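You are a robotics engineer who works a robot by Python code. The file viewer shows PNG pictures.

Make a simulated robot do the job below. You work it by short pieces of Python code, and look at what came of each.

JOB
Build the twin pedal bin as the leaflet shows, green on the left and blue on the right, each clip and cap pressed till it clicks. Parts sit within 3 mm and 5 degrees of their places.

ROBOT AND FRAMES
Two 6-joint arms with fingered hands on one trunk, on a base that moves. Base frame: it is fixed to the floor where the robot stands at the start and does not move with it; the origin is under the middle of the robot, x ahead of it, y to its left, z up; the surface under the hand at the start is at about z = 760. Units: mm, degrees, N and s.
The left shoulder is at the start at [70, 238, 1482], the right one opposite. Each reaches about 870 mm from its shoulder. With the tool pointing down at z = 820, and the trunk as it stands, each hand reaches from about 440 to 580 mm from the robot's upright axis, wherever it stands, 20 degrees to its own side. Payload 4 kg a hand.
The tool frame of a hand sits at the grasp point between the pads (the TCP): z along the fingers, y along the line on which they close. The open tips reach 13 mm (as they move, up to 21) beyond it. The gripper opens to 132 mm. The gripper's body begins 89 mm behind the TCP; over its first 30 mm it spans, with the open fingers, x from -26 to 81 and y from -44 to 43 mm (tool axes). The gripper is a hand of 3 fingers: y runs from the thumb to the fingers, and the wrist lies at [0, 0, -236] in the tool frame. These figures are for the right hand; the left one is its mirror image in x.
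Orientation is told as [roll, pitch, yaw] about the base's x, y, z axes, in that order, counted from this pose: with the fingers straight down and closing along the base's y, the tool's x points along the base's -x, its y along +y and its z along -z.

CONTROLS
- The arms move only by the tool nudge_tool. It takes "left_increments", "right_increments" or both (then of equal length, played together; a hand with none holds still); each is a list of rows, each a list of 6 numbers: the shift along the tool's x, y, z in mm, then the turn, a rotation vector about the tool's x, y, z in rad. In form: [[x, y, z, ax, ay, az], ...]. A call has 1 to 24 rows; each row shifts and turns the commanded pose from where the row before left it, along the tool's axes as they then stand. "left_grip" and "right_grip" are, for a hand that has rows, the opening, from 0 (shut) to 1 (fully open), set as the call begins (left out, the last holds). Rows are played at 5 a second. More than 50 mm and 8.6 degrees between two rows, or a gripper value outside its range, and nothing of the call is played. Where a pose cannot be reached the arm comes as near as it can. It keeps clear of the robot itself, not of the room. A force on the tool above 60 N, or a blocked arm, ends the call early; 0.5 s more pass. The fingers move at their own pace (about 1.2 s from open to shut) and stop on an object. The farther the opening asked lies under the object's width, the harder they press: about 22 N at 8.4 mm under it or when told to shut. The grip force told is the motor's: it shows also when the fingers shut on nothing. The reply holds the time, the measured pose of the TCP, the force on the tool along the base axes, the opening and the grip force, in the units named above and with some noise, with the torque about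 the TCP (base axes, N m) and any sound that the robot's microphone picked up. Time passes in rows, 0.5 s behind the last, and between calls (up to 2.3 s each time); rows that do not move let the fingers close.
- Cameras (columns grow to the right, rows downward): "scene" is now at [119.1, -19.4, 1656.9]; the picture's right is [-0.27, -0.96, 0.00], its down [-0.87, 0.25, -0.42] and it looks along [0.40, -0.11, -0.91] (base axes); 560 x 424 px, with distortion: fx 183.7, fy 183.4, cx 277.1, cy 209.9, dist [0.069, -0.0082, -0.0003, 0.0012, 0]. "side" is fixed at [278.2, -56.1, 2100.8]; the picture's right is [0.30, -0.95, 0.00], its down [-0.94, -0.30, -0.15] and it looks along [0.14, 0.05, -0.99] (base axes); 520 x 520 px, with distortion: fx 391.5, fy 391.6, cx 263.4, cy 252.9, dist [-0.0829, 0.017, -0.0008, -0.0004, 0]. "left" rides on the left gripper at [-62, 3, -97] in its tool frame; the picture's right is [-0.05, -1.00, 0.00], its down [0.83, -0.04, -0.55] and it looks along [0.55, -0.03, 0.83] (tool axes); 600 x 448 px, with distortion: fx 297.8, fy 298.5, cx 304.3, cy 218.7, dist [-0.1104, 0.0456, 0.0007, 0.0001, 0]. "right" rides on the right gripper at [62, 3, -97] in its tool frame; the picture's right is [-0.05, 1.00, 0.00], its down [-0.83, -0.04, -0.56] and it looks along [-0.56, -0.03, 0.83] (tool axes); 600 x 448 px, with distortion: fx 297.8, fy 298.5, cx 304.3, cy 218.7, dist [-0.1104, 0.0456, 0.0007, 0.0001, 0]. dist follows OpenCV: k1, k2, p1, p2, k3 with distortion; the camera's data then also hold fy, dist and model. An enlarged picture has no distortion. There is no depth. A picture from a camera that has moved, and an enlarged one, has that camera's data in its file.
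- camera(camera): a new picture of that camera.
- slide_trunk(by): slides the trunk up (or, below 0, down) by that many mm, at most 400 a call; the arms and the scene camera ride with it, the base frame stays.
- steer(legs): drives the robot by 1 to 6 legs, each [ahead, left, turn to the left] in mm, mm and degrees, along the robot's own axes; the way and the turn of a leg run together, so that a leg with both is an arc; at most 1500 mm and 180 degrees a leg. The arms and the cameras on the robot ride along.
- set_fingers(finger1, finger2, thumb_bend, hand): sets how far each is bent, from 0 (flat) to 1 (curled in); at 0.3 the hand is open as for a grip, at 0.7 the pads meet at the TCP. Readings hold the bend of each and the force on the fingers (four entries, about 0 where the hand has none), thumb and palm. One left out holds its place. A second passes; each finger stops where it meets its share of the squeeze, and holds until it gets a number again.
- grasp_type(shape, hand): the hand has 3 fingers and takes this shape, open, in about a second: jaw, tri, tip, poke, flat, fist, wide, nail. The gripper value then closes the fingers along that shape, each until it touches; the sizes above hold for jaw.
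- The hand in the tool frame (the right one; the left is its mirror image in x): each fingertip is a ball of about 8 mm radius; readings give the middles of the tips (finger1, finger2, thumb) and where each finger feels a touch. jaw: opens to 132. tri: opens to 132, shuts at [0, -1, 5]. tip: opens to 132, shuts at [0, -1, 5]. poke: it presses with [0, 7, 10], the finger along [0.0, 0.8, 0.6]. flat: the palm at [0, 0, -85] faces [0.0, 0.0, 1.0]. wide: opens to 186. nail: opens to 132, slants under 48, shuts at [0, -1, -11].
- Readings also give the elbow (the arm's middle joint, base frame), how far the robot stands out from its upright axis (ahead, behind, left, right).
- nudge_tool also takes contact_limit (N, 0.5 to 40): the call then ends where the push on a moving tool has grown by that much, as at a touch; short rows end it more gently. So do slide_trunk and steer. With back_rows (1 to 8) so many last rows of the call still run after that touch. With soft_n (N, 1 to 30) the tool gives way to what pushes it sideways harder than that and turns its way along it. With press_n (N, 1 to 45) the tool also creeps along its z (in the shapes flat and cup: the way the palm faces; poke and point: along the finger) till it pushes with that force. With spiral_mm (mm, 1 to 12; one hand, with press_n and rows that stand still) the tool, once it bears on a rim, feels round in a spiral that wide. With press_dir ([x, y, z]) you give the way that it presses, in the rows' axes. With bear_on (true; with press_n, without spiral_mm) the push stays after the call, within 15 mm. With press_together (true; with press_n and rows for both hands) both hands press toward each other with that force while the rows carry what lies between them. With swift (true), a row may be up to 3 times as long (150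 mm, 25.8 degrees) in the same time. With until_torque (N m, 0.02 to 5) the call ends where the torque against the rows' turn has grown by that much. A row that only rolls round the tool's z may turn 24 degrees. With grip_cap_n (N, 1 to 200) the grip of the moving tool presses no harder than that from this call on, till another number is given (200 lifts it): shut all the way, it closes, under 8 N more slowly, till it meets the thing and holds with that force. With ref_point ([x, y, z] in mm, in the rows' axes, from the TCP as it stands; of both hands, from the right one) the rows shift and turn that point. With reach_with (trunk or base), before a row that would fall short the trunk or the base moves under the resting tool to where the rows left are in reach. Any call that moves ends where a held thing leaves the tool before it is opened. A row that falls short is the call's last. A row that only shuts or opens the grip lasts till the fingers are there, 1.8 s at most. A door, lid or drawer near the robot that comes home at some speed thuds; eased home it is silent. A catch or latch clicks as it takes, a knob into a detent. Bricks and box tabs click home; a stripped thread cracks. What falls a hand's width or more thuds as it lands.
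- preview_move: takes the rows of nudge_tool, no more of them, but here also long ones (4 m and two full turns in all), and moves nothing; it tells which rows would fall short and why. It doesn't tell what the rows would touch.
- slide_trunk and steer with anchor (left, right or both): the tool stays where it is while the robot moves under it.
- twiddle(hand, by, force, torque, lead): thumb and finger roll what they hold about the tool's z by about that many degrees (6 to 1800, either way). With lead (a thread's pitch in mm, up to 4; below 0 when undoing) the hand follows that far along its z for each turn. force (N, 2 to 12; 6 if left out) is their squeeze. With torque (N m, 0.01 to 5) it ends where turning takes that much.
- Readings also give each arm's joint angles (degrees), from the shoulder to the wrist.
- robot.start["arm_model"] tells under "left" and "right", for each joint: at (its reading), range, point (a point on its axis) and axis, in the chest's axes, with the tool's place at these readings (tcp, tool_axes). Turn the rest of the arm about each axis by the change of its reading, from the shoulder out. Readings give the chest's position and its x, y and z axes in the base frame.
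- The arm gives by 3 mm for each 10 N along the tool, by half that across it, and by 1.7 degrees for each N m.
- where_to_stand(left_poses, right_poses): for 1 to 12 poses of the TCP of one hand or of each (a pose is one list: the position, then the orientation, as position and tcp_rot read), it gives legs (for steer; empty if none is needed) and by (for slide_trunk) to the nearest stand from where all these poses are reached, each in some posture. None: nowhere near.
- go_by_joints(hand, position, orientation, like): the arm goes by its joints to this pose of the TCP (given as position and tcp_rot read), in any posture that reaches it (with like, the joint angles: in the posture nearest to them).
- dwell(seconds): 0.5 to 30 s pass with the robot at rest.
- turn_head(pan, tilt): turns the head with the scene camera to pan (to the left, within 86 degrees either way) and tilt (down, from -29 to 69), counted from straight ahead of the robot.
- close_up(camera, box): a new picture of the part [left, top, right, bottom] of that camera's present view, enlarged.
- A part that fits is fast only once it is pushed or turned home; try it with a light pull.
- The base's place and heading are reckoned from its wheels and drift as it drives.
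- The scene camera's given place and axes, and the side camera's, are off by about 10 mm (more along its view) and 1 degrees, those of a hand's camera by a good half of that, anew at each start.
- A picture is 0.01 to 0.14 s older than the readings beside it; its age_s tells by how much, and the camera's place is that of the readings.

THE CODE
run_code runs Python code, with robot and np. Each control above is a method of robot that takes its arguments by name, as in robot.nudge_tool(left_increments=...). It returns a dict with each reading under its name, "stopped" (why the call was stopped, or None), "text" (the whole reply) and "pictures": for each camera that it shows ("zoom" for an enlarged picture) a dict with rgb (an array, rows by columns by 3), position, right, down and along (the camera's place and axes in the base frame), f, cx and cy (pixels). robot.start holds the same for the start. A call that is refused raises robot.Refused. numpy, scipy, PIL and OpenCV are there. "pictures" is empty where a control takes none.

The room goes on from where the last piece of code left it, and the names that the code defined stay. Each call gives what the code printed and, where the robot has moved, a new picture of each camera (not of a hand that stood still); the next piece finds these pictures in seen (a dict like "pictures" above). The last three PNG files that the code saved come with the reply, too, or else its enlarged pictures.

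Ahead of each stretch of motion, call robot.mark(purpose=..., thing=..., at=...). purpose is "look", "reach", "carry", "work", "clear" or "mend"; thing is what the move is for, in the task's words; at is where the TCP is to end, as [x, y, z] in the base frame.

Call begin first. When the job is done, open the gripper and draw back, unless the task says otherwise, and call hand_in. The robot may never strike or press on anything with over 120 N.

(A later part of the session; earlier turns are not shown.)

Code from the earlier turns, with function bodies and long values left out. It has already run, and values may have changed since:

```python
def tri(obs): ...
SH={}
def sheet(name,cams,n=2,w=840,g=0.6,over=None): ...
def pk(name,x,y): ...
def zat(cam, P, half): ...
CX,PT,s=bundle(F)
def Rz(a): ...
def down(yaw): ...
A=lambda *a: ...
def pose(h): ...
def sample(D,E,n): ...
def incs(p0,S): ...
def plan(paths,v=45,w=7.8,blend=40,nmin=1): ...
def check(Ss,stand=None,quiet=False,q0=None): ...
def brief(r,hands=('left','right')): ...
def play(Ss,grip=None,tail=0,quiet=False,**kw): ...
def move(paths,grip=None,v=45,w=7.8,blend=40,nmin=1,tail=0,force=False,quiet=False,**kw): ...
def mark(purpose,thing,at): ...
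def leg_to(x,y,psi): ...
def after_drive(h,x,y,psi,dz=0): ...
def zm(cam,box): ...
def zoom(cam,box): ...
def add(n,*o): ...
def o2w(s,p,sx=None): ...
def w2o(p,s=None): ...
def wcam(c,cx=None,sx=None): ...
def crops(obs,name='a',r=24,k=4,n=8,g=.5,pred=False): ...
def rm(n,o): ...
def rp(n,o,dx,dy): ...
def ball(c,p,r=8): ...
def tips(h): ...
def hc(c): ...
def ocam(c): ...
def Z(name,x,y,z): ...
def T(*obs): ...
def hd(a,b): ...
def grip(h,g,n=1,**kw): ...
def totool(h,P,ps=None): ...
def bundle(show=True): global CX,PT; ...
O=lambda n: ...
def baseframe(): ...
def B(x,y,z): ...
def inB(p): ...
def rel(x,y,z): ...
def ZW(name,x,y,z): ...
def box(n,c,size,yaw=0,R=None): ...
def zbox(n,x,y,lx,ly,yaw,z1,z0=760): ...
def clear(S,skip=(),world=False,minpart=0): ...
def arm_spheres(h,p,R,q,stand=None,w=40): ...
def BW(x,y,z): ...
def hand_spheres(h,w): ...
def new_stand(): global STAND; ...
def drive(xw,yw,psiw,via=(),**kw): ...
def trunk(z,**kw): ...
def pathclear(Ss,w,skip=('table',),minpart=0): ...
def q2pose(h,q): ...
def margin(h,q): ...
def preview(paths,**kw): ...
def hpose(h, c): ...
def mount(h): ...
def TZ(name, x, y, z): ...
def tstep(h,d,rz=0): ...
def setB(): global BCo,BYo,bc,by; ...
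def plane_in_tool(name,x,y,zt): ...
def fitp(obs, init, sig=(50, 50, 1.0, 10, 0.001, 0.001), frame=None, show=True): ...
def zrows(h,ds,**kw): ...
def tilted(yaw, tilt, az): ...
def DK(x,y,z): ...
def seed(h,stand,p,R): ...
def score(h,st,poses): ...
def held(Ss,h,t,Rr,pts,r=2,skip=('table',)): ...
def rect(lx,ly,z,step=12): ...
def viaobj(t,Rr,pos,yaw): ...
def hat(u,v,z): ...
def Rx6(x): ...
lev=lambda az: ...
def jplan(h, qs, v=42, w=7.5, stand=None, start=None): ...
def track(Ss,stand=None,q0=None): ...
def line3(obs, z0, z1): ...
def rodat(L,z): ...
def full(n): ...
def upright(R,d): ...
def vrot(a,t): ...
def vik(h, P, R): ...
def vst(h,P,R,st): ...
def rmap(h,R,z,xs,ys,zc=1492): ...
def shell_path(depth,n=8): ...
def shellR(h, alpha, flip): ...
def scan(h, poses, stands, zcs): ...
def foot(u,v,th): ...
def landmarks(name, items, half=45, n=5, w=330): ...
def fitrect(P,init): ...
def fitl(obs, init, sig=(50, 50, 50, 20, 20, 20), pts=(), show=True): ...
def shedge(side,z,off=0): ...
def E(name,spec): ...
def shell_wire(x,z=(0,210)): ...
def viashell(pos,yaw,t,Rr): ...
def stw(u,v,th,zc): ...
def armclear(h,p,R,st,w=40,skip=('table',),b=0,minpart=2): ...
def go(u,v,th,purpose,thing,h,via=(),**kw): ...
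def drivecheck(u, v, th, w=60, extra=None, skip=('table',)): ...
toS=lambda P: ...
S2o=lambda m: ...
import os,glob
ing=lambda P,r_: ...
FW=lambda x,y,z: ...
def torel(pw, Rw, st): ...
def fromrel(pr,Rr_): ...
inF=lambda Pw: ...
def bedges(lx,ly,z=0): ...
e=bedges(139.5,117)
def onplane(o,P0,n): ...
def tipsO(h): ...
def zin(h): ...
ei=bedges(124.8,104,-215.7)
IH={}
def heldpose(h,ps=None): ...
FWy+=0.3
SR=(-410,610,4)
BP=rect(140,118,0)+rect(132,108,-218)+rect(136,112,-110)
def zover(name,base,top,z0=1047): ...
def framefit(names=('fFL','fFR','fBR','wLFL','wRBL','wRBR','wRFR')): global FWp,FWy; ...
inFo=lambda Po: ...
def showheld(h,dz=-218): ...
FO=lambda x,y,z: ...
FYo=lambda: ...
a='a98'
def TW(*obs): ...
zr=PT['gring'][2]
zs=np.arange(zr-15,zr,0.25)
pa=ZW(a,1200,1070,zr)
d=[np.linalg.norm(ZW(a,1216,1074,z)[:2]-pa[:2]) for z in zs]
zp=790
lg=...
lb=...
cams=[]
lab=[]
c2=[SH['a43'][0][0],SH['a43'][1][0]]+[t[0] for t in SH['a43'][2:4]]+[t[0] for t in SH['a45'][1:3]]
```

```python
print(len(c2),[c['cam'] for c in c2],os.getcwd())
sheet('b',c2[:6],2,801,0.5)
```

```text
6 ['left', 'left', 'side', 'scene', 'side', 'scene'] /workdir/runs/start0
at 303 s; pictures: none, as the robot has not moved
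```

View /workdir/runs/start0/b.png

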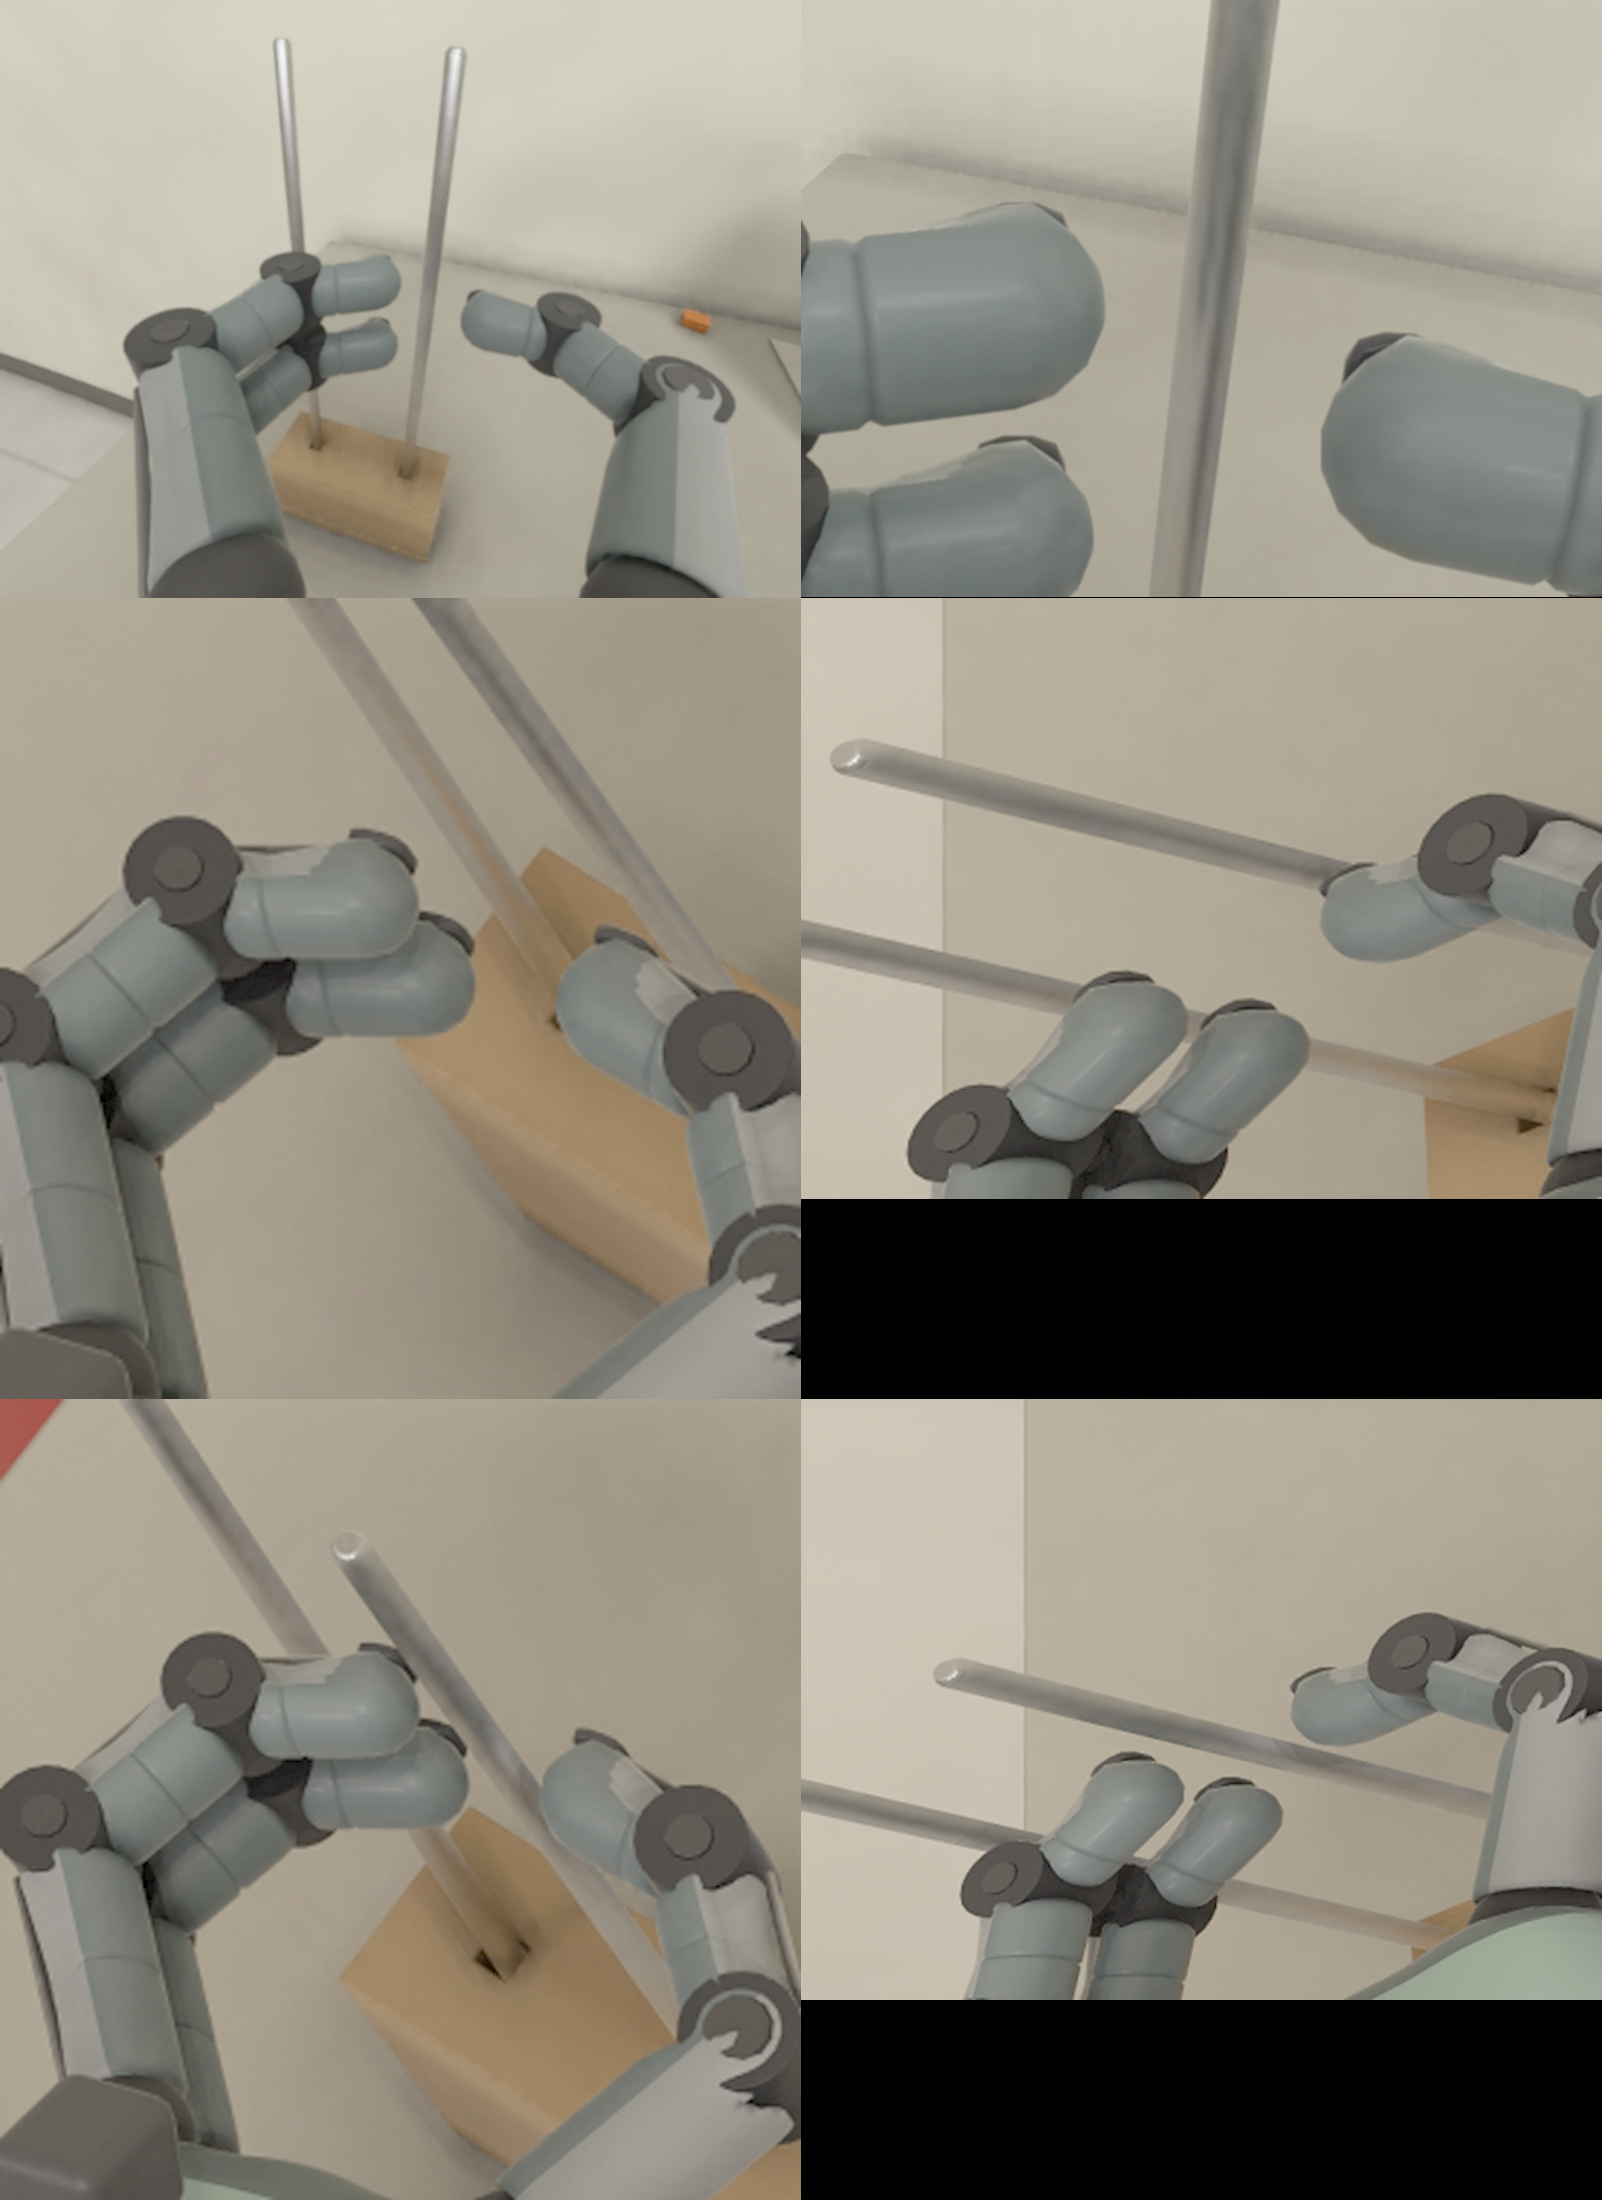

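```python
c=FW(0,0,0); zbox('bin',*FW(6,0,0)[:2],211,280,FWy,1046)
xs=range(460,701,30); ys=range(-100,-461,-40)
for z in (1040,1075,1120): print('z',z); rmap('right',down(0),z,xs,ys)
def pairscan(PL,PR,spots,ths,zl,zr,thr=12,n=10):
    stands=[(u,v,th) for u,v in spots for th in ths]
    Ml=scan('left',PL,stands,zl).min(1).max(1).reshape(len(spots),-1); Mr=scan('right',PR,stands,zr).min(1).max(1).reshape(len(spots),-1)
    res=[]
    for s,a_,b in zip(spots,Ml,Mr):
        ia=np.where(a_>thr)[0]; ib=np.where(b>thr)[0]
        if len(ia) and len(ib):
            i,j=min(((i,j) for i in ia for j in ib),key=lambda t:abs(t[0]-t[1]))
            res.append((abs(ths[j]-ths[i]),s,ths[i],ths[j],round(a_[i]),round(b[j])))
    for x in sorted(res)[:n]: print(x)
print('pick'); pairscan([(A(*lg[:2],z),down(lg[2]+180)) for z in (790,850)],[(A(*lb[:2],z),down(lb[2])) for z in (790,850)],[(u,v) for u in range(-340,-150,20) for v in range(-300,301,20)],list(range(-60,40,2)),[1270]*2,[1270]*2,13)
print('place'); pairscan([(FW(-8,70,z),down(FWy+180)) for z in (1048,1085)],[(FW(-8,-70,z),down(FWy)) for z in (1048,1085)],[(u,v) for u in range(-360,-150,20) for v in range(200,801,20)],list(range(-60,60,2)),[1492]*2,[1492]*2,13)
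```

```text
z 1040
      -100 -140 -180 -220 -260 -300 -340 -380 -420 -460
  460    .    .    .    2    2    3    6    9   12   16
  490    .    .    0    3    4    5    7    9   12   15
  520    .    .    1    6    6    7    8   10   13   15
  550    .    .    3    8    8    9   10   12   15   17
  580    .    1    6   11   12   12   14   15   18   20
  610    0    4    8   13   16   16   18   20   22   20
  640    4    7   11   15   19   22   24   18    7    .
  670    .    .    2    6    5    0    .    .    .    .
  700    .    .    .    .    .    .    .    .    .    .
z 1075
      -100 -140 -180 -220 -260 -300 -340 -380 -420 -460
  460    .    .    .    .    .    .    1    4    8   12
  490    .    .    0    .    .    0    1    4    7   10
  520    .    .    1    0    0    1    3    5    8   10
  550    .    .    3    3    3    3    5    7    9   12
  580    .    1    6    6    6    7    8   10   12   15
  610    0    4    8   10   10   11   12   14   16   20
  640    3    7   11   15   15   16   18   20   18    4
  670    0   11   14   17   17   15    9    .    .    .
  700    .    .    .    .    .    .    .    .    .    .
z 1120
      -100 -140 -180 -220 -260 -300 -340 -380 -420 -460
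  460    .    .    .    .    .    .    .    .    3    7
  490    .    .    .    .    .    .    .    .    1    5
  520    .    .    .    .    .    .    .    .    1    4
  550    .    .    .    .    .    .    .    0    3    5
  580    .    0    0    0    0    0    1    3    5    8
  610    0    4    4    3    3    4    5    7    9   12
  640    3    7    9    8    8    9   10   12   15   17
  670    7   10   14   15   15   16   18   13    .    .
  700    .    .    .    .    .    .    .    .    .    .
pick
(22, (-320, -160), -10, 12, 14, 14)
(22, (-320, -140), -12, 10, 14, 14)
(24, (-320, -200), -8, 16, 16, 14)
(24, (-320, -180), -10, 14, 15, 14)
(24, (-320, -120), -14, 10, 14, 16)
(24, (-320, -100), -16, 8, 14, 14)
(26, (-320, -260), -6, 20, 15, 13)
(26, (-320, -240), -6, 20, 13, 15)
(26, (-320, -220), -8, 18, 17, 14)
(26, (-320, -80), -18, 8, 14, 17)
place
(20, (-300, 600), -22, -2, 13, 13)
(20, (-300, 620), -24, -4, 14, 14)
(22, (-300, 640), -26, -4, 14, 15)
(22, (-280, 680), -30, -8, 13, 15)
(24, (-320, 500), -16, 8, 14, 14)
(24, (-320, 520), -18, 6, 15, 14)
(24, (-320, 540), -20, 4, 17, 14)
(24, (-320, 560), -22, 2, 17, 14)
(24, (-300, 560), -20, 4, 14, 13)
(24, (-300, 580), -22, 2, 14, 14)
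at 303 s; pictures: none, as the robot has not moved
```

```python
p,R=pose('left')
mark('clear','green bucket',p+A(0,0,100))
grip('left',0.17)
p,R=pose('left')
back=Rz(FYo())@A(-1,0,0)
r=move({'left':[(p+A(0,0,45),R,20),(p+A(0,0,100)+45*back,R)]},v=35)
ex=heldpose('right')[0]+np.array(BP)@heldpose('right')[1].T
drivecheck(*SR,w=30,extra=ex)
cams=[full('left'),zat('side',FW(-16,68,1045),110)]
sheet('a',cams,2,800,0.5); SH['a99']=SH['a']
```

```text
t=304.8 stop=None
 left p=[488.4, 457.6, 1035.1] rpy=[1.3, -24.0, -24.9] F=[0.5, -0.3, 0.5] M=[-0.01, 0.01, 0.0] w=30.6 gf=0.0 ff=[0.0, 0.0, 0.1, 0.0, 0.1, 0.0] q=[46, 0, 0, 43, -7, -65, 104]
 NOTE left_mean force: [-0.35, -0.2, -0.59] | right_mean force: [0.12, 0.07, -1.92] | right_touch: [[11.5, 6.3, 4.1], [-13.0, 6.4, 5.0], [0.1, -4.4, 4.4]] | left joints allow a turn about the tool's z of: [270.0, -60.0]
  tips [[-12.1, 23.3, 5.6], [12.1, 24.3, 5.2], [-0.6, -25.8, 3.2]] bend [0.61, 0.6, 0.61]
t=307.2 stop=None
 left p=[448.2, 476.5, 1135.4] rpy=[1.3, -24.0, -24.9] F=[1.0, 0.2, 1.0] M=[0.02, -0.02, 0.01] w=30.8 gf=0.0 ff=[0.0, 0.1, 0.0, 0.0, 0.1, 0.0] q=[38, -1, 0, 75, -7, -90, 102]
 NOTE right_touch: [[11.8, 6.0, 3.0], [-11.9, 5.7, 3.6], [0.7, -4.0, 2.6]] | left joints allow a turn about the tool's z of: [270.0, -70.0]
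drive clearance [(('held', 'posts'), (41, 0, np.float64(0.92))), (('left', 'bin'), (72, 0, np.float64(0.0))), (('held', 'bin'), (72, 0, np.float64(0.75))), (('left', 'posts'), (133, 0, np.float64(0.0))), (('right', 'posts'), (243, 0, np.float64(0.92)))]
at 307 s; pictures: scene, left, side, a.png
```

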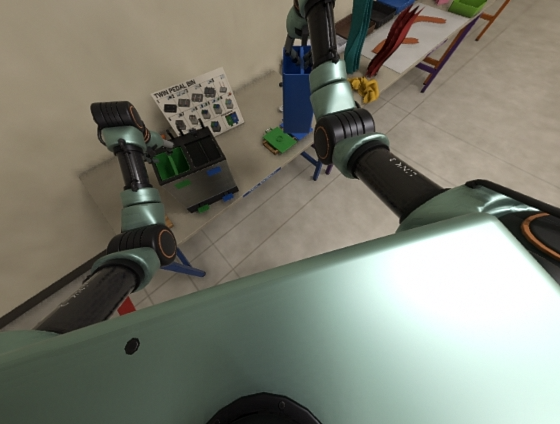

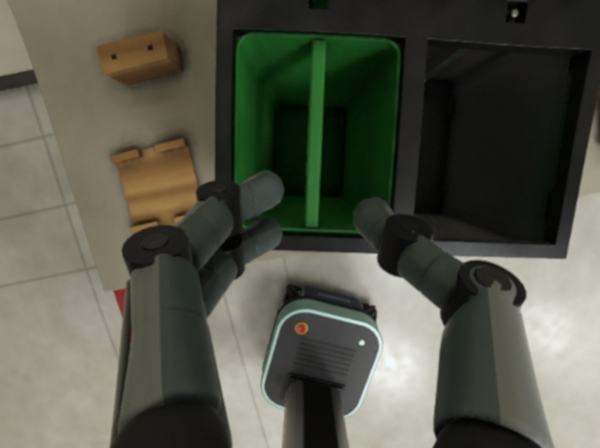

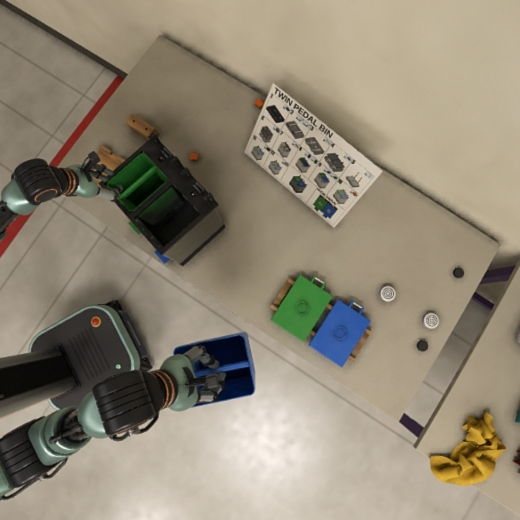

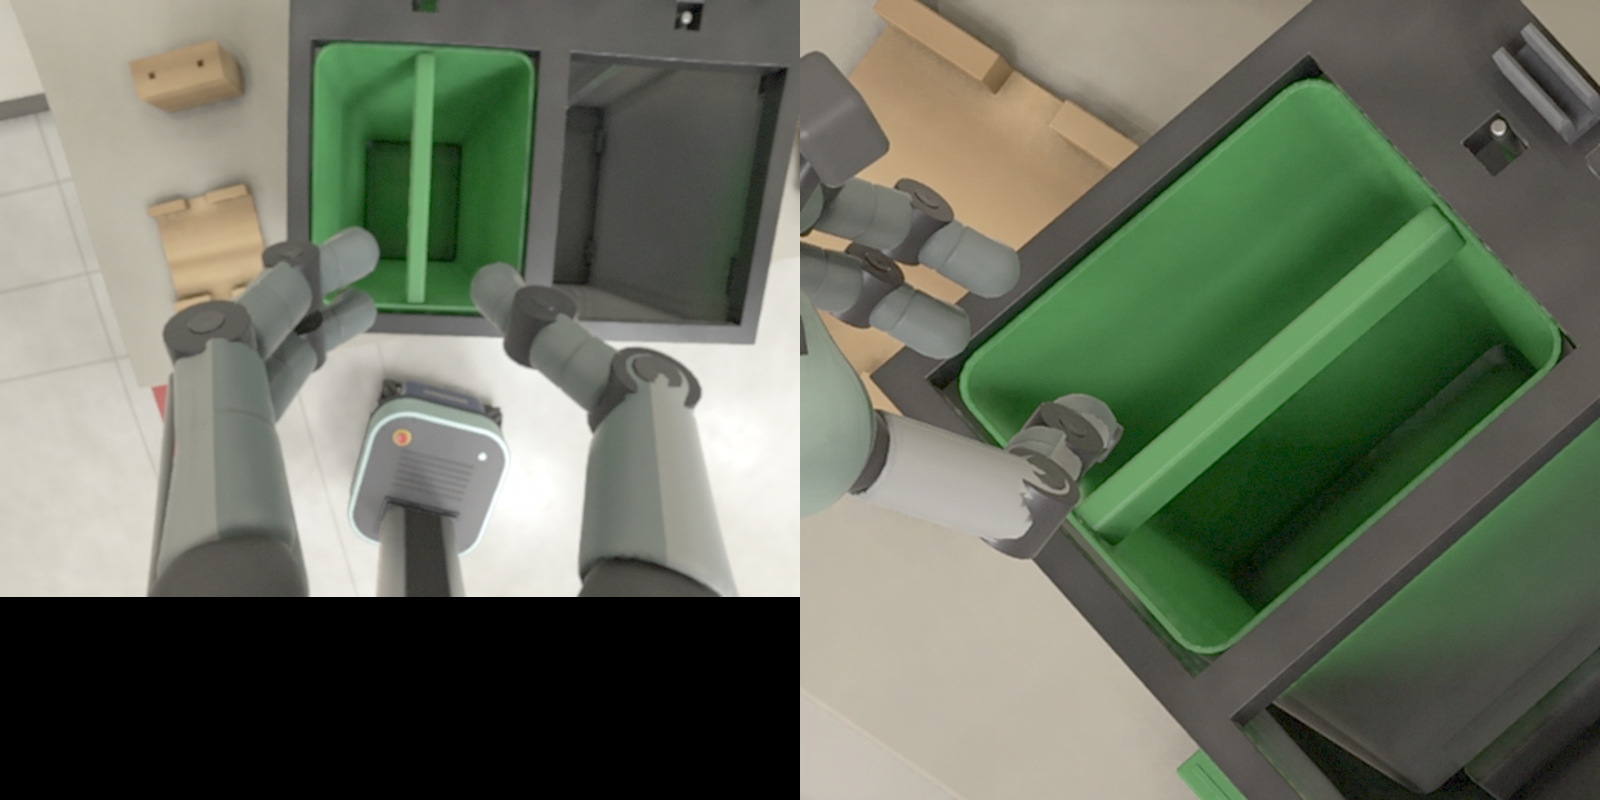

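```python
r=go(*SR,'carry','blue bucket','right')
landmarks('a100',[('scene','fFL'),('scene','fFR'),('scene','wLFL'),('scene','wLBL'),('scene','leafTL'),('scene','leafBR'),('scene','baseFL'),('scene','baseFR'),('left','fFL'),('left','wLBL'),('right','gring'),('scene','gring')],n=4,w=420)
```

```text
legs [[0.1, -4.6, 30.2]] -> [-258.3, 692.9, -9.0]
t=309.3 stop=None
 left p=[462.5, 837.3, 1135.0] rpy=[1.3, -24.0, 3.7] F=[-0.5, 0.1, -0.1] M=[0.0, -0.02, -0.03] w=30.9 gf=0.0 ff=[0.1, 0.0, 0.0, 0.0, 0.0, 0.0] q=[38, -1, 0, 75, -7, -90, 102]
 right p=[424.5, 306.3, 1332.0] rpy=[2.0, 24.7, 153.7] F=[-0.5, 0.0, -1.2] M=[0.03, -0.03, 0.04] w=6.8 gf=22.0 ff=[9.9, 9.8, 0.0, 0.1, 19.8, 0.1] q=[64, 0, 0, 64, -10, -105, 104]
 NOTE right_touch: [[12.4, 5.4, 3.6], [-11.3, 6.4, 4.0], [0.1, -3.9, 4.0]]
stand uv [-407.1  612.2] 2.3089300758604274
out of view left fFL
out of view left wLBL
at 309 s; pictures: scene, right, left, side, a.png
```

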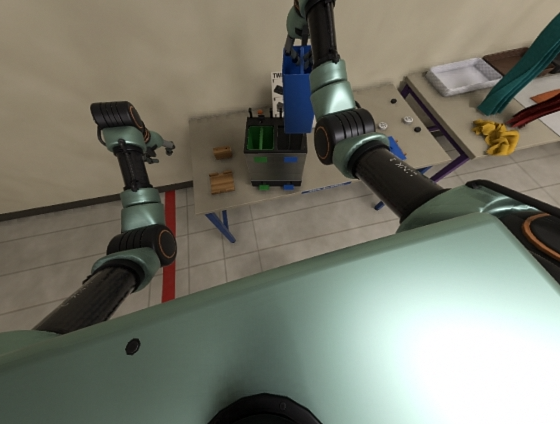

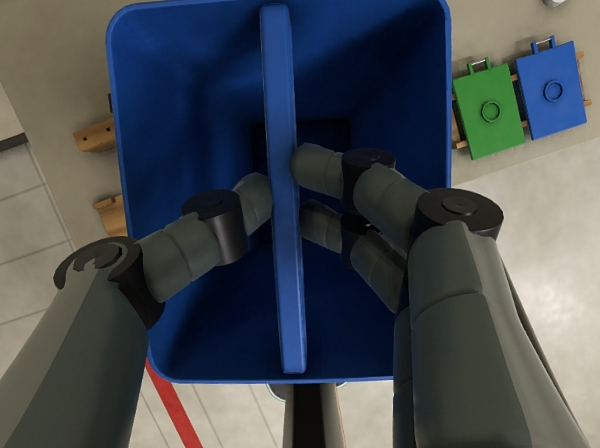

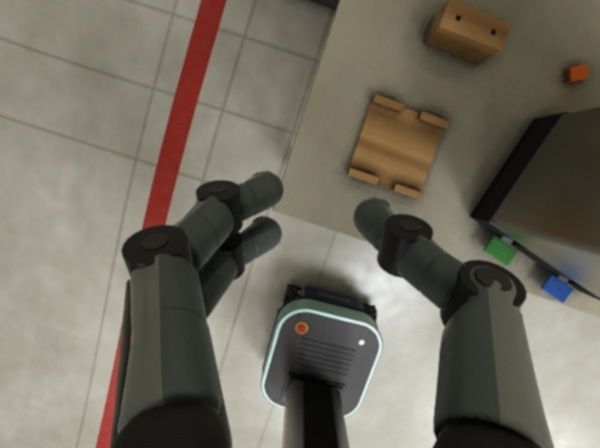

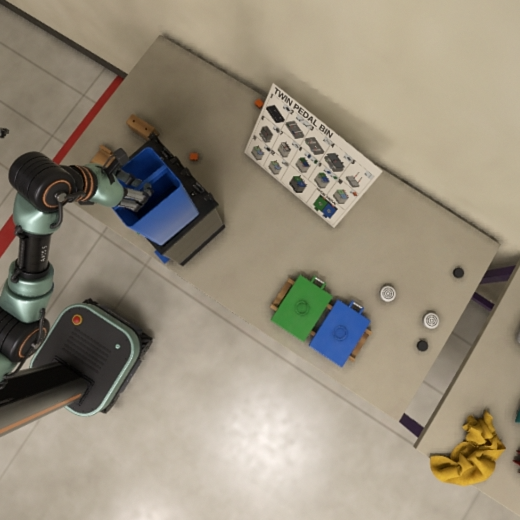

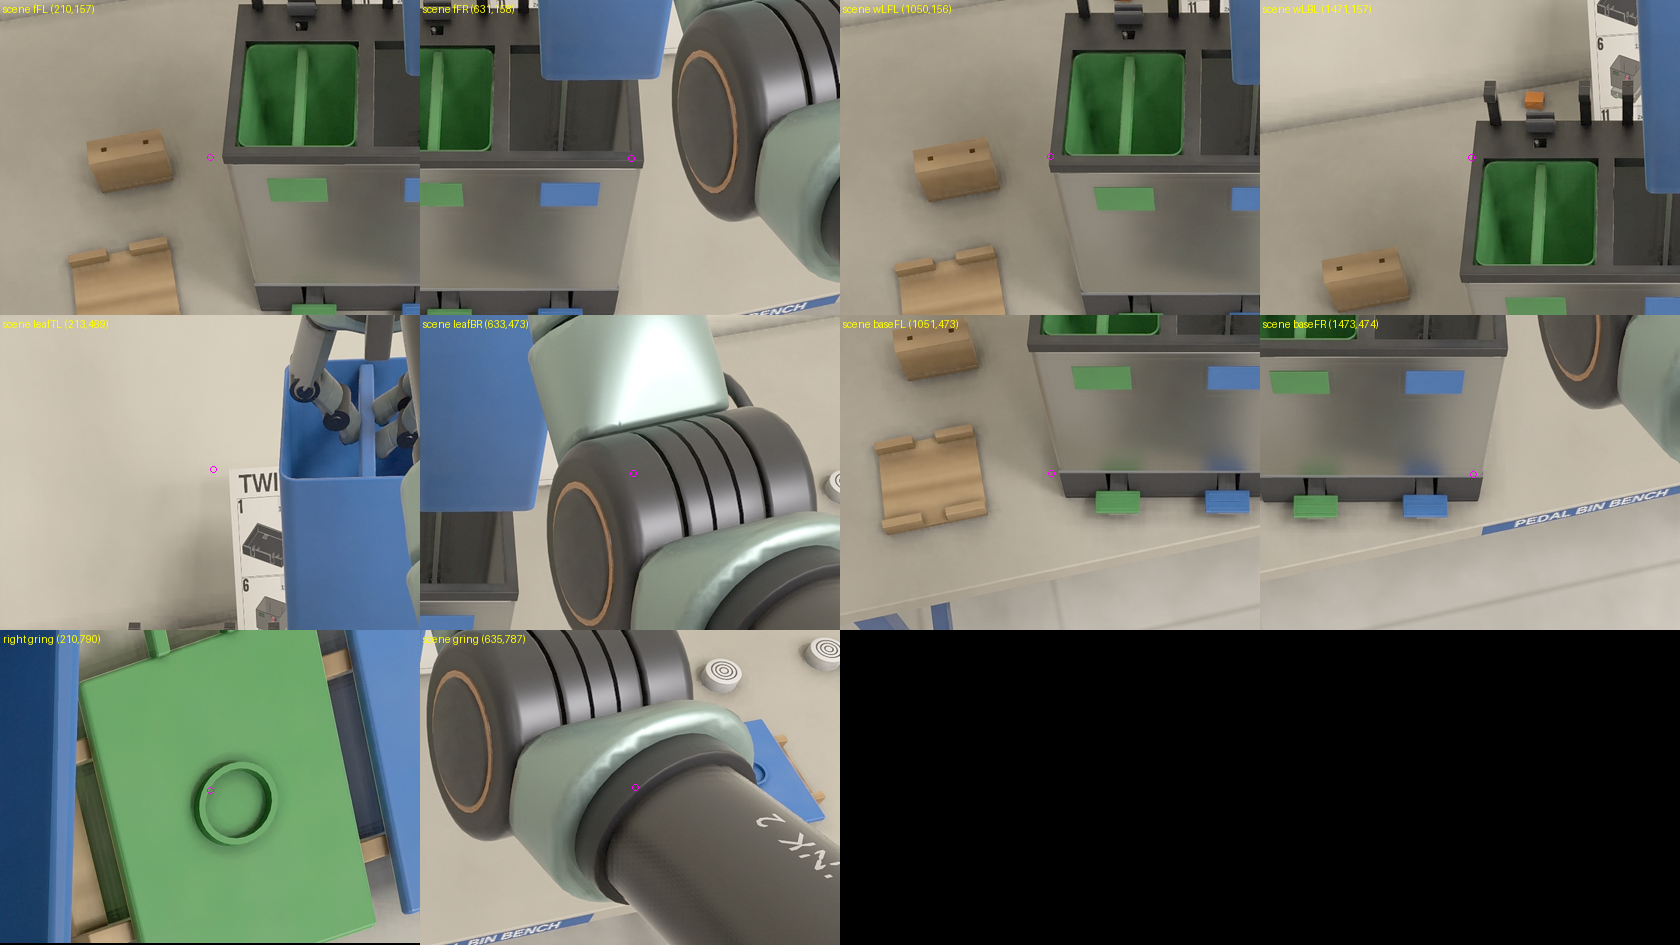

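```python
a='a100'
add('gring',(a,239,803)); add('leafTL',(a,230,469)); add('cap1',(a,722,671)); add('baseFL',(a,1059,474)); add('baseFR',(a,1483,477))
cams=[full('right'),zin('right'),zm('scene',[240,108,312,162]),zat('side',FW(-16,-68,1130),140)]
sheet('a',cams,2,800,[0.5,0.35,0.5,0.5]); SH['a101']=SH['a']
```

```text
at 309 s; pictures: a.png
```

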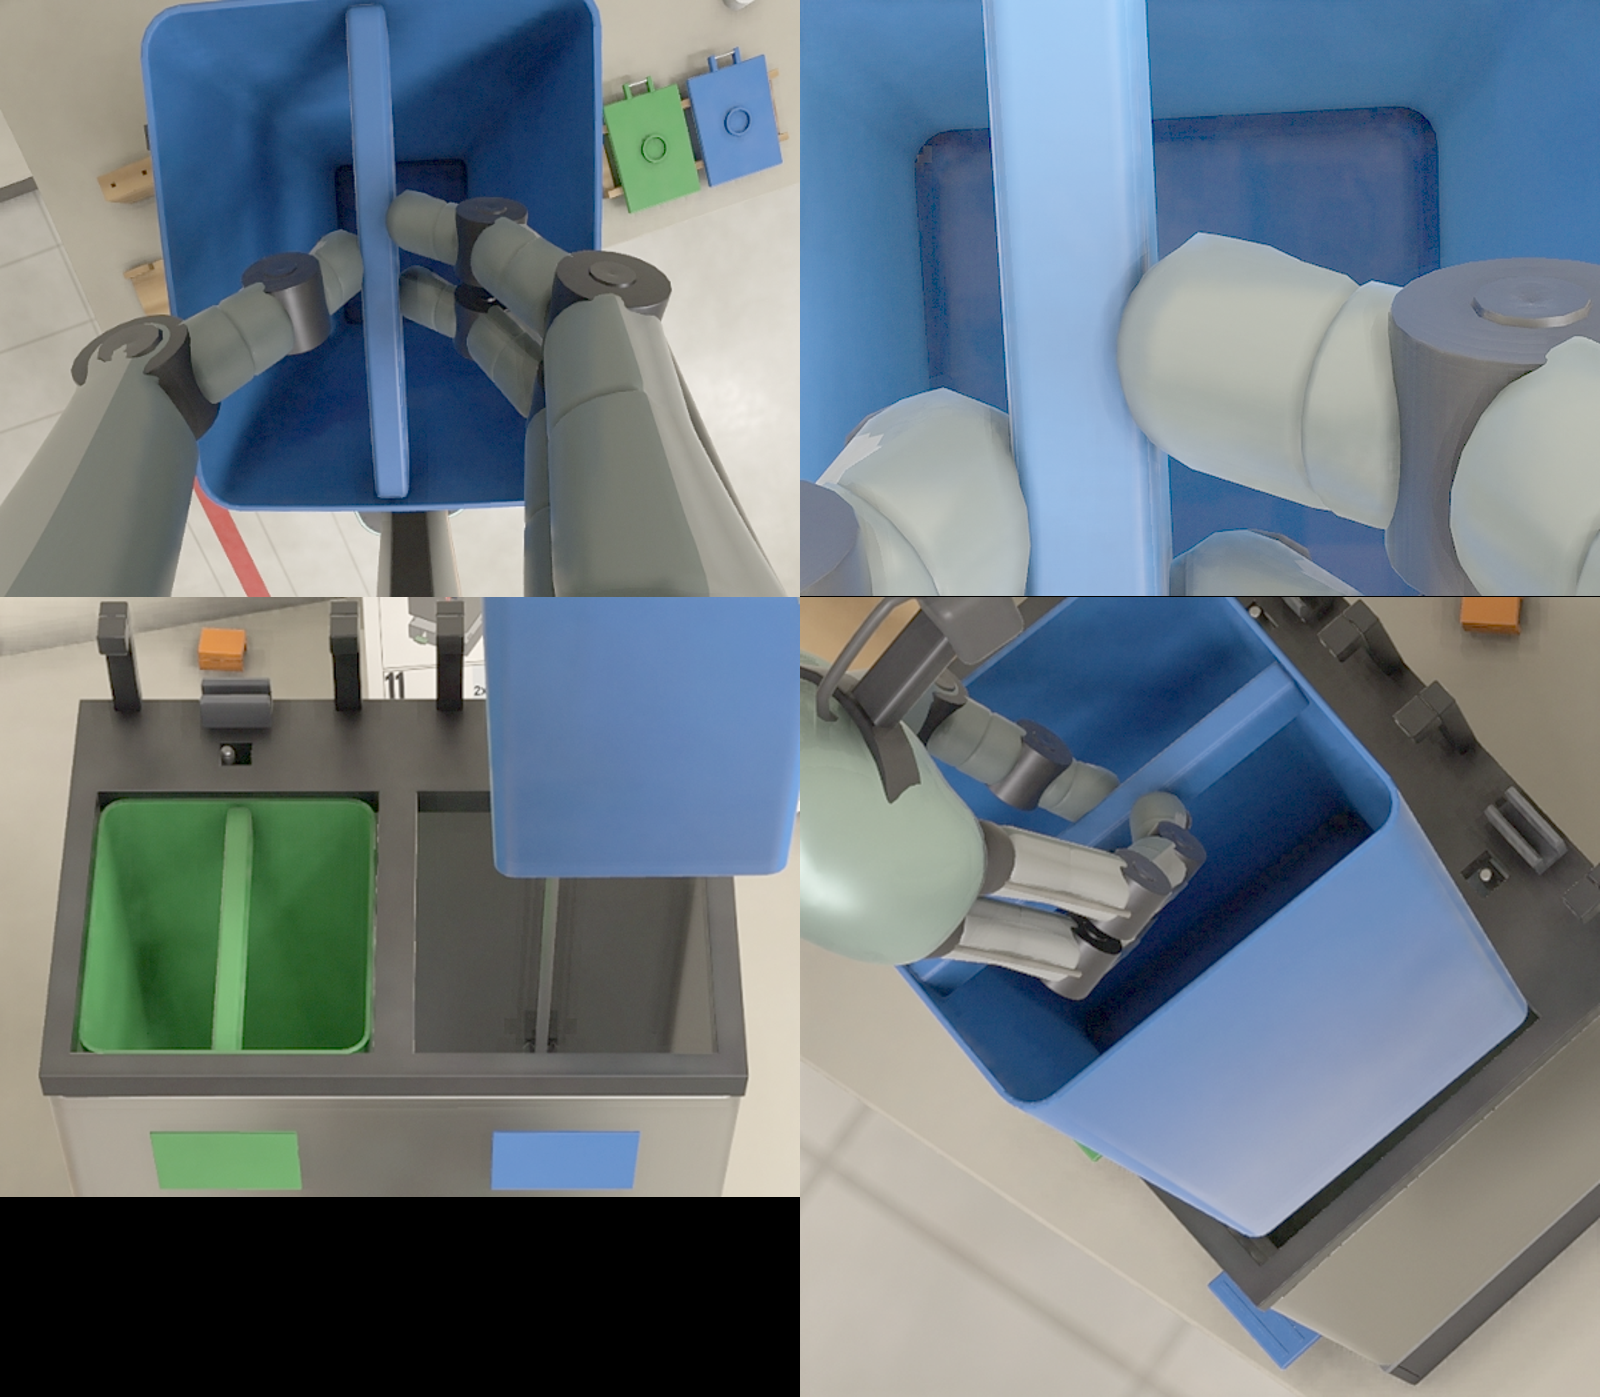

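```python
a='a101'
add('fFL',(a,40,1077)); add('fFR',(a,747,1076)); add('wLFL',(a,71,1053)); add('wRFR',(a,718,1053)); add('wLBL',(a,99,792)); add('wRBL',(a,416,791)); add('bring',(a,737,121))
import io,contextlib
def qb():
    f=io.StringIO()
    with contextlib.redirect_stdout(f): bundle(); setB()
    for l in f.getvalue().split('\n'):
        if l.startswith('stand') or ('outlier' in l and any("'a%d'"%k in l for k in range(100,300))): print(l)
qb(); framefit()
ob5=E(a,[(e['L'],[(141,55),(154,200),(166,290)]),(e['R'],[(601,30),(602,150),(601,240)]),(e['B'],[(185,2)]),(e['F'],[(250,511),(400,512),(510,508)])])+E(a,[(ei['L'],[(915,170),(929,380)]),(ei['R'],[(1437,150),(1441,250)]),(ei['B'],[(960,129),(1180,118),(1390,106)])])
p,R=pose('right'); xb5=fitl(ob5,(*(p[:2]),p[2]+6,FYo(),0,0))
IH['right']=(R.T@(xb5[:3]-p),R.T@Rx6(xb5)); showheld('right')
zb=heldpose('right')[0][2]-214
print('front edge',[inFo(Z(a,x,y,zb)) for x,y in [(515,877),(770,875)]],'corners',[inFo(Z(a,x,y,zb)) for x,y in [(493,862),(786,860)]])
print('side right edge',[inFo(Z(a,x,y,zb)) for x,y in [(1275,1230),(1520,1025)]],'corners',[inFo(Z(a,x,y,zb)) for x,y in [(1245,1233),(1527,1003)]])
```

```text
stand 10 [34.1  8.  -3.6] rms 0.79 pose noise max [0.5 0.5 0.9 0.1 0.1 0.1]
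frame [ 482.5  339.4 1045. ] -28.96253131903572 res [-0.3 -0.3 -0.2  0.1  0.2 -0.   0.7  0.2 -0.6  0.3 -0.3  0.2  0.5 -0.4] z [1043.9 1044.2 1045.5 1045.4 1045.  1045.7 1045.6]
fit [ 425.2  305.8 1336.4  -27.6   -0.5   -2.5] +- [0.5 0.4 0.4 0.3 0.2 0.1] 
 res [0.8, 0.1, 0.3, -0.6, -0.2, -0.1, 0.7, -0.3, -0.5, -0.3, 0.1, 0.0, -0.3, 0.1, -0.1, 0.0, 0.3]
right top [  -9.9  -82.5 1336.4] bottom [  -8.3  -92.1 1118.6] ypr [-2.2 -0.5 -2.5]
front edge [array([ -76.2,  -44.4, 1122.4]), array([ -75.3, -137. , 1122.4])] corners [array([ -68.8,  -36.4, 1122.4]), array([ -67.9, -143.3, 1122.4])]
side right edge [array([ -68.6, -144.9, 1122.4]), array([  45.2, -147.9, 1122.4])] corners [array([ -77.2, -138.5, 1122.4]), array([  52.5, -143.5, 1122.4])]
at 309 s; pictures: none, as the robot has not moved
```

```python
offR=A(-1,1.5,0)
t=viashell(FO(-16-offR[0],-68-offR[1],1057+218),FYo(),*IH['right'])
mark('carry','blue bucket',t[0]-A(0,0,232))
r=move({'right':[(t[0]+A(0,0,25),t[1],15),t]},v=14,w=1.5,tail=1)
showheld('right')
cams=[full('right'),zin('right'),zat('scene',FO(-50,-68,1060),110),zat('side',FW(-16,-90,1060),110)]
sheet('a',cams,2,800,[0.5,0.35,0.5,0.5]); SH['a102']=SH['a']
```

```text
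t=310.9 stop=None
 right p=[426.3, 320.4, 1270.1] rpy=[-0.5, 24.2, 154.8] F=[-0.4, -0.5, -1.9] M=[-0.02, 0.02, 0.01] w=6.7 gf=21.7 ff=[9.9, 9.9, 0.0, 0.0, 19.7, 0.0] q=[56, -1, 0, 67, -7, -99, 104]
 NOTE right_touch: [[11.7, 6.8, 4.1], [-11.8, 5.9, 4.1], [0.1, -4.1, 4.1]] | right joints allow a turn about the tool's z of: [60.0, -270.0]
right top [ -14.3  -69.2 1274.4] bottom [ -14.3  -70.  1056.4] ypr [-0.1  0.  -0.2]
at 311 s; pictures: scene, right, side, a.png
```

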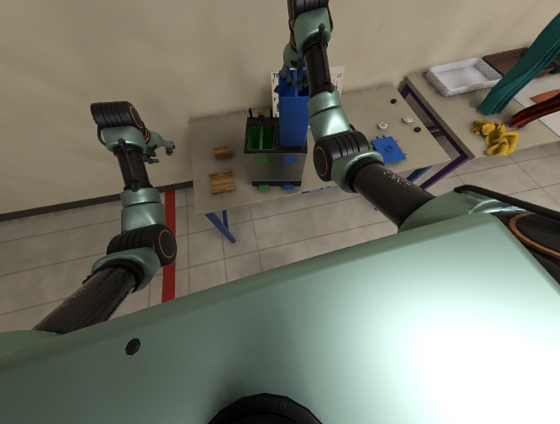

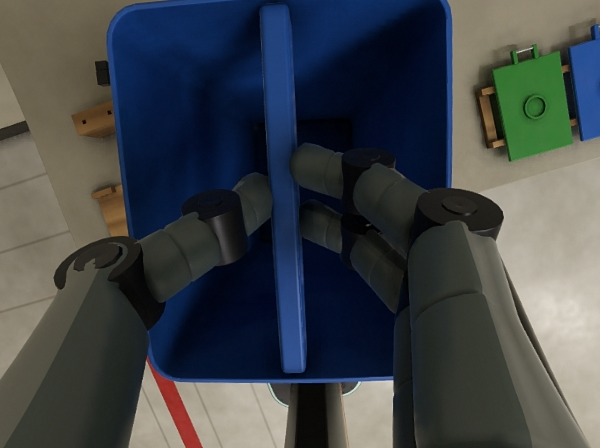

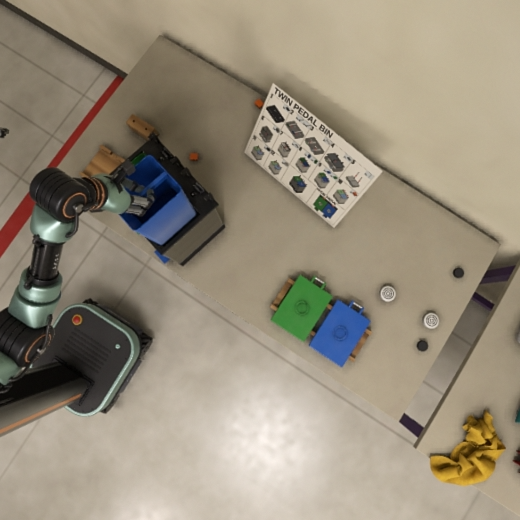

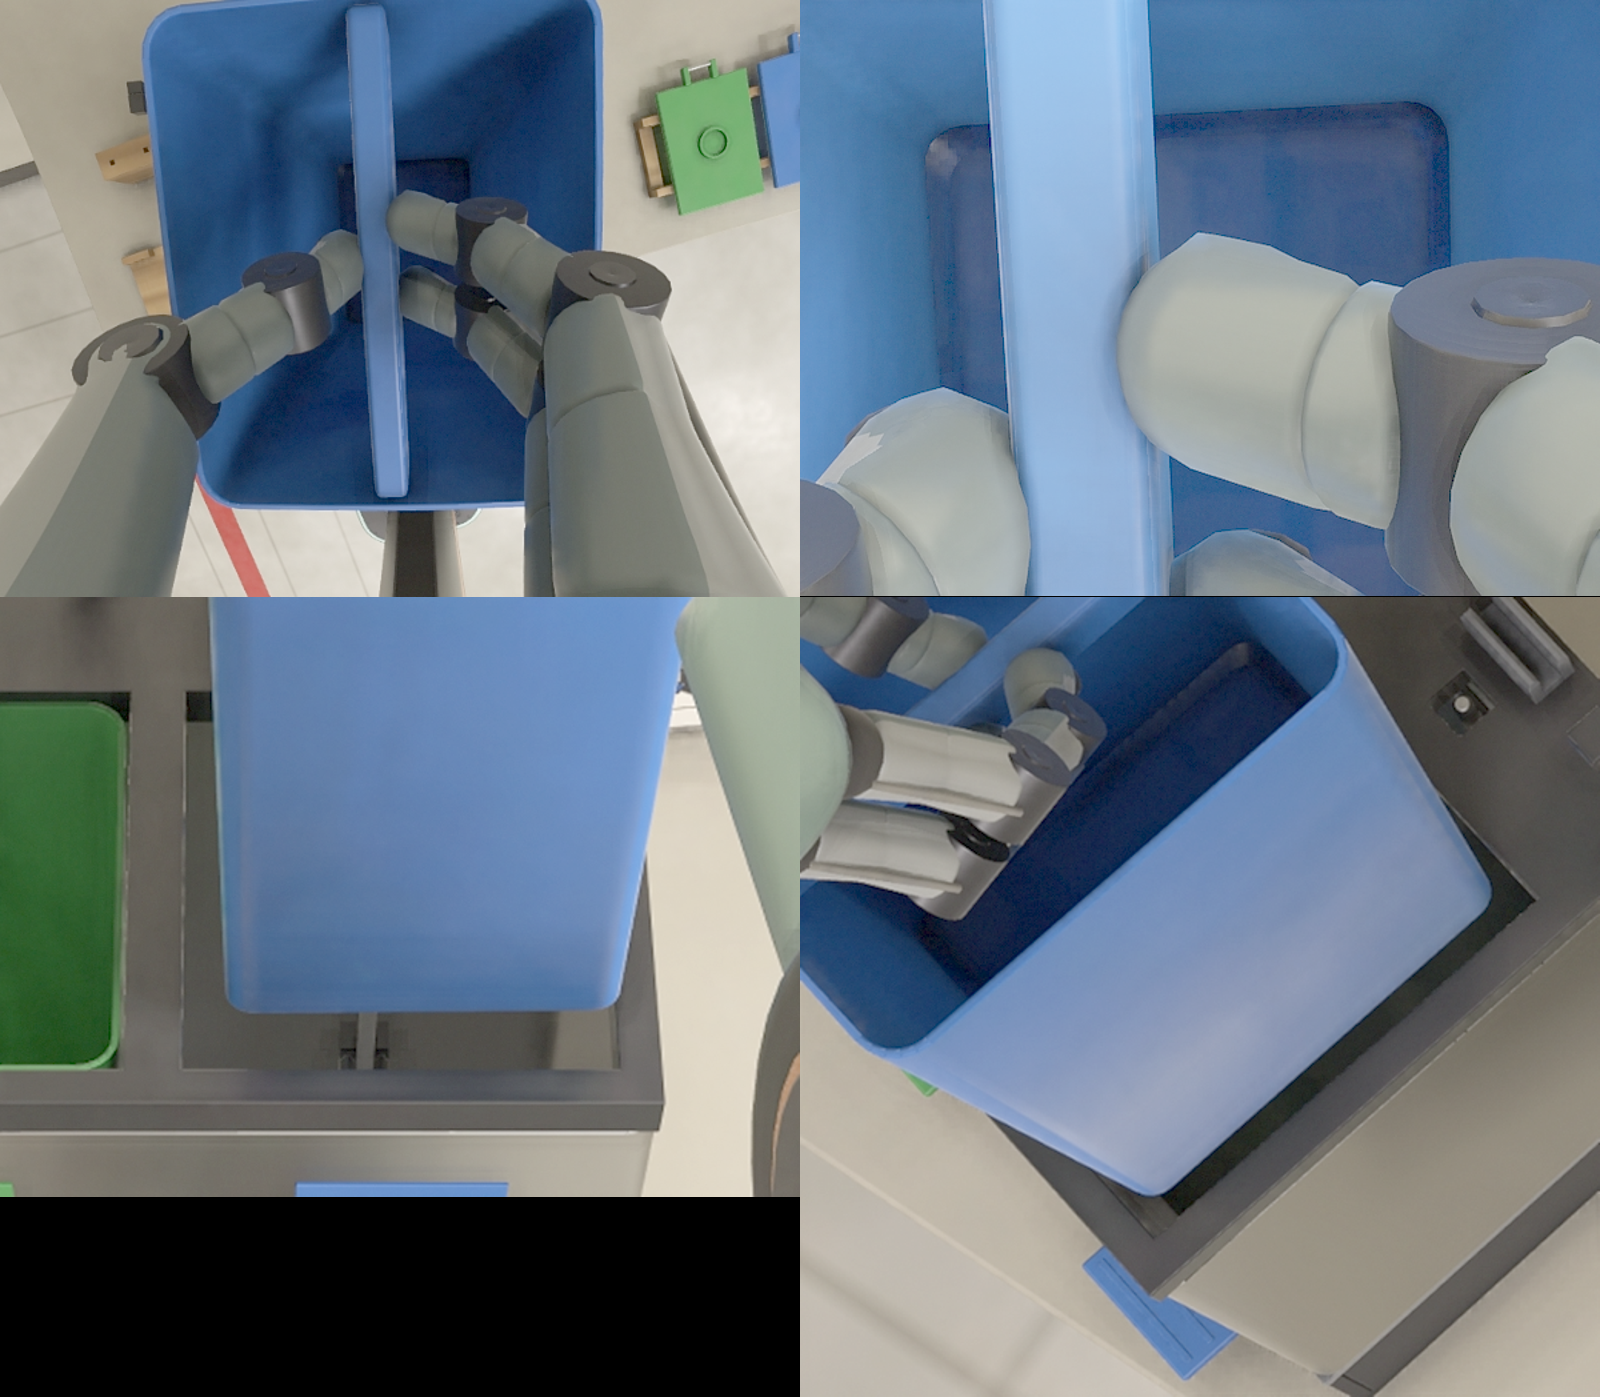

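```python
a='a102'
ob6=E(a,[(e['L'],[(142,55),(155,200),(167,290)]),(e['R'],[(603,30),(603,150),(602,240)]),(e['B'],[(185,1)]),(e['F'],[(250,510),(400,511),(510,508)])])+E(a,[(ei['L'],[(925,165),(939,380)]),(ei['R'],[(1447,145),(1450,250)]),(ei['B'],[(965,126),(1180,114),(1400,101)])])
p,R=pose('right'); xb6=fitl(ob6,(*(p[:2]),p[2]+6,FYo(),0,0))
IH['right']=(R.T@(xb6[:3]-p),R.T@Rx6(xb6)); showheld('right')
zb=heldpose('right')[0][2]-214
print('front edge',[inFo(Z(a,x,y,zb)) for x,y in [(250,1012),(595,1011)]],'corners',[inFo(Z(a,x,y,zb)) for x,y in [(225,990),(618,990)]])
print('side right edge',[inFo(Z(a,x,y,zb)) for x,y in [(1175,1188),(1482,912)]],'corners',[inFo(Z(a,x,y,zb)) for x,y in [(1138,1192),(1490,880)]])
print('window',[inFo(Z(a,x,y,1045.5)) for x,y in [(181,1069),(621,1069),(185,691),(1153,1240),(1536,901)]])
```

```text
fit [ 426.1  319.9 1274.8  -25.5   -0.3   -0.7] +- [0.6 0.4 0.4 0.3 0.2 0.1] 
 res [0.9, 0.1, 0.3, -0.4, -0.3, -0.2, 0.8, -0.4, -0.4, -0.3, 0.3, 0.1, -0.3, -0.1, -0.1, 0.1, 0.4]
right top [ -15.1  -69.4 1274.8] bottom [ -13.8  -71.9 1056.8] ypr [-0.1 -0.3 -0.7]
front edge [array([ -82.5,  -25.8, 1060.8]), array([ -82. , -118.9, 1060.8])] corners [array([ -74.7,  -19. , 1060.8]), array([ -74.6, -125.5, 1060.8])]
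side right edge [array([ -73.1, -126. , 1060.8]), array([  41.3, -124.8, 1060.8])] corners [array([ -81.4, -119.9, 1060.8]), array([  49. , -119.4, 1060.8])]
window [array([ -88.3,   -7. , 1045.5]), array([ -88.2, -127.5, 1045.5]), array([  55.8,   -6.9, 1045.5]), array([ -88.5, -128.5, 1045.5]), array([  55.2, -128.2, 1045.5])]
at 311 s; pictures: none, as the robot has not moved
```

```python
offR=A(-1.5,0,0)
t=viashell(FO(-16-offR[0],-68-offR[1],1050+218),FYo(),*IH['right'])
r=move({'right':[t]},v=4,w=0.5,quiet=True); showheld('right')
r=zrows('right',[-6,-10,-18,-25,-25,-25,-25,-20,-10,0]); showheld('right')
cams=[full('right'),zin('right'),zat('scene',FO(-50,-68,1070),120),zat('side',FW(-16,-80,1070),120)]
sheet('a',cams,2,800,[0.5,0.35,0.5,0.5]); SH['a103']=SH['a']
```

```text
right top [ -15.6  -66.5 1270.4] bottom [ -16.2  -65.9 1052.4] ypr [0.  0.2 0.1]
right z 1099.9 F [0.0, -0.9, -1.9] w 6.8 []
right top [ -14.   -67.  1104.6] bottom [-14.6 -66.7 886.6] ypr [-0.   0.2  0.1]
at 315 s; pictures: scene, right, side, a.png
```

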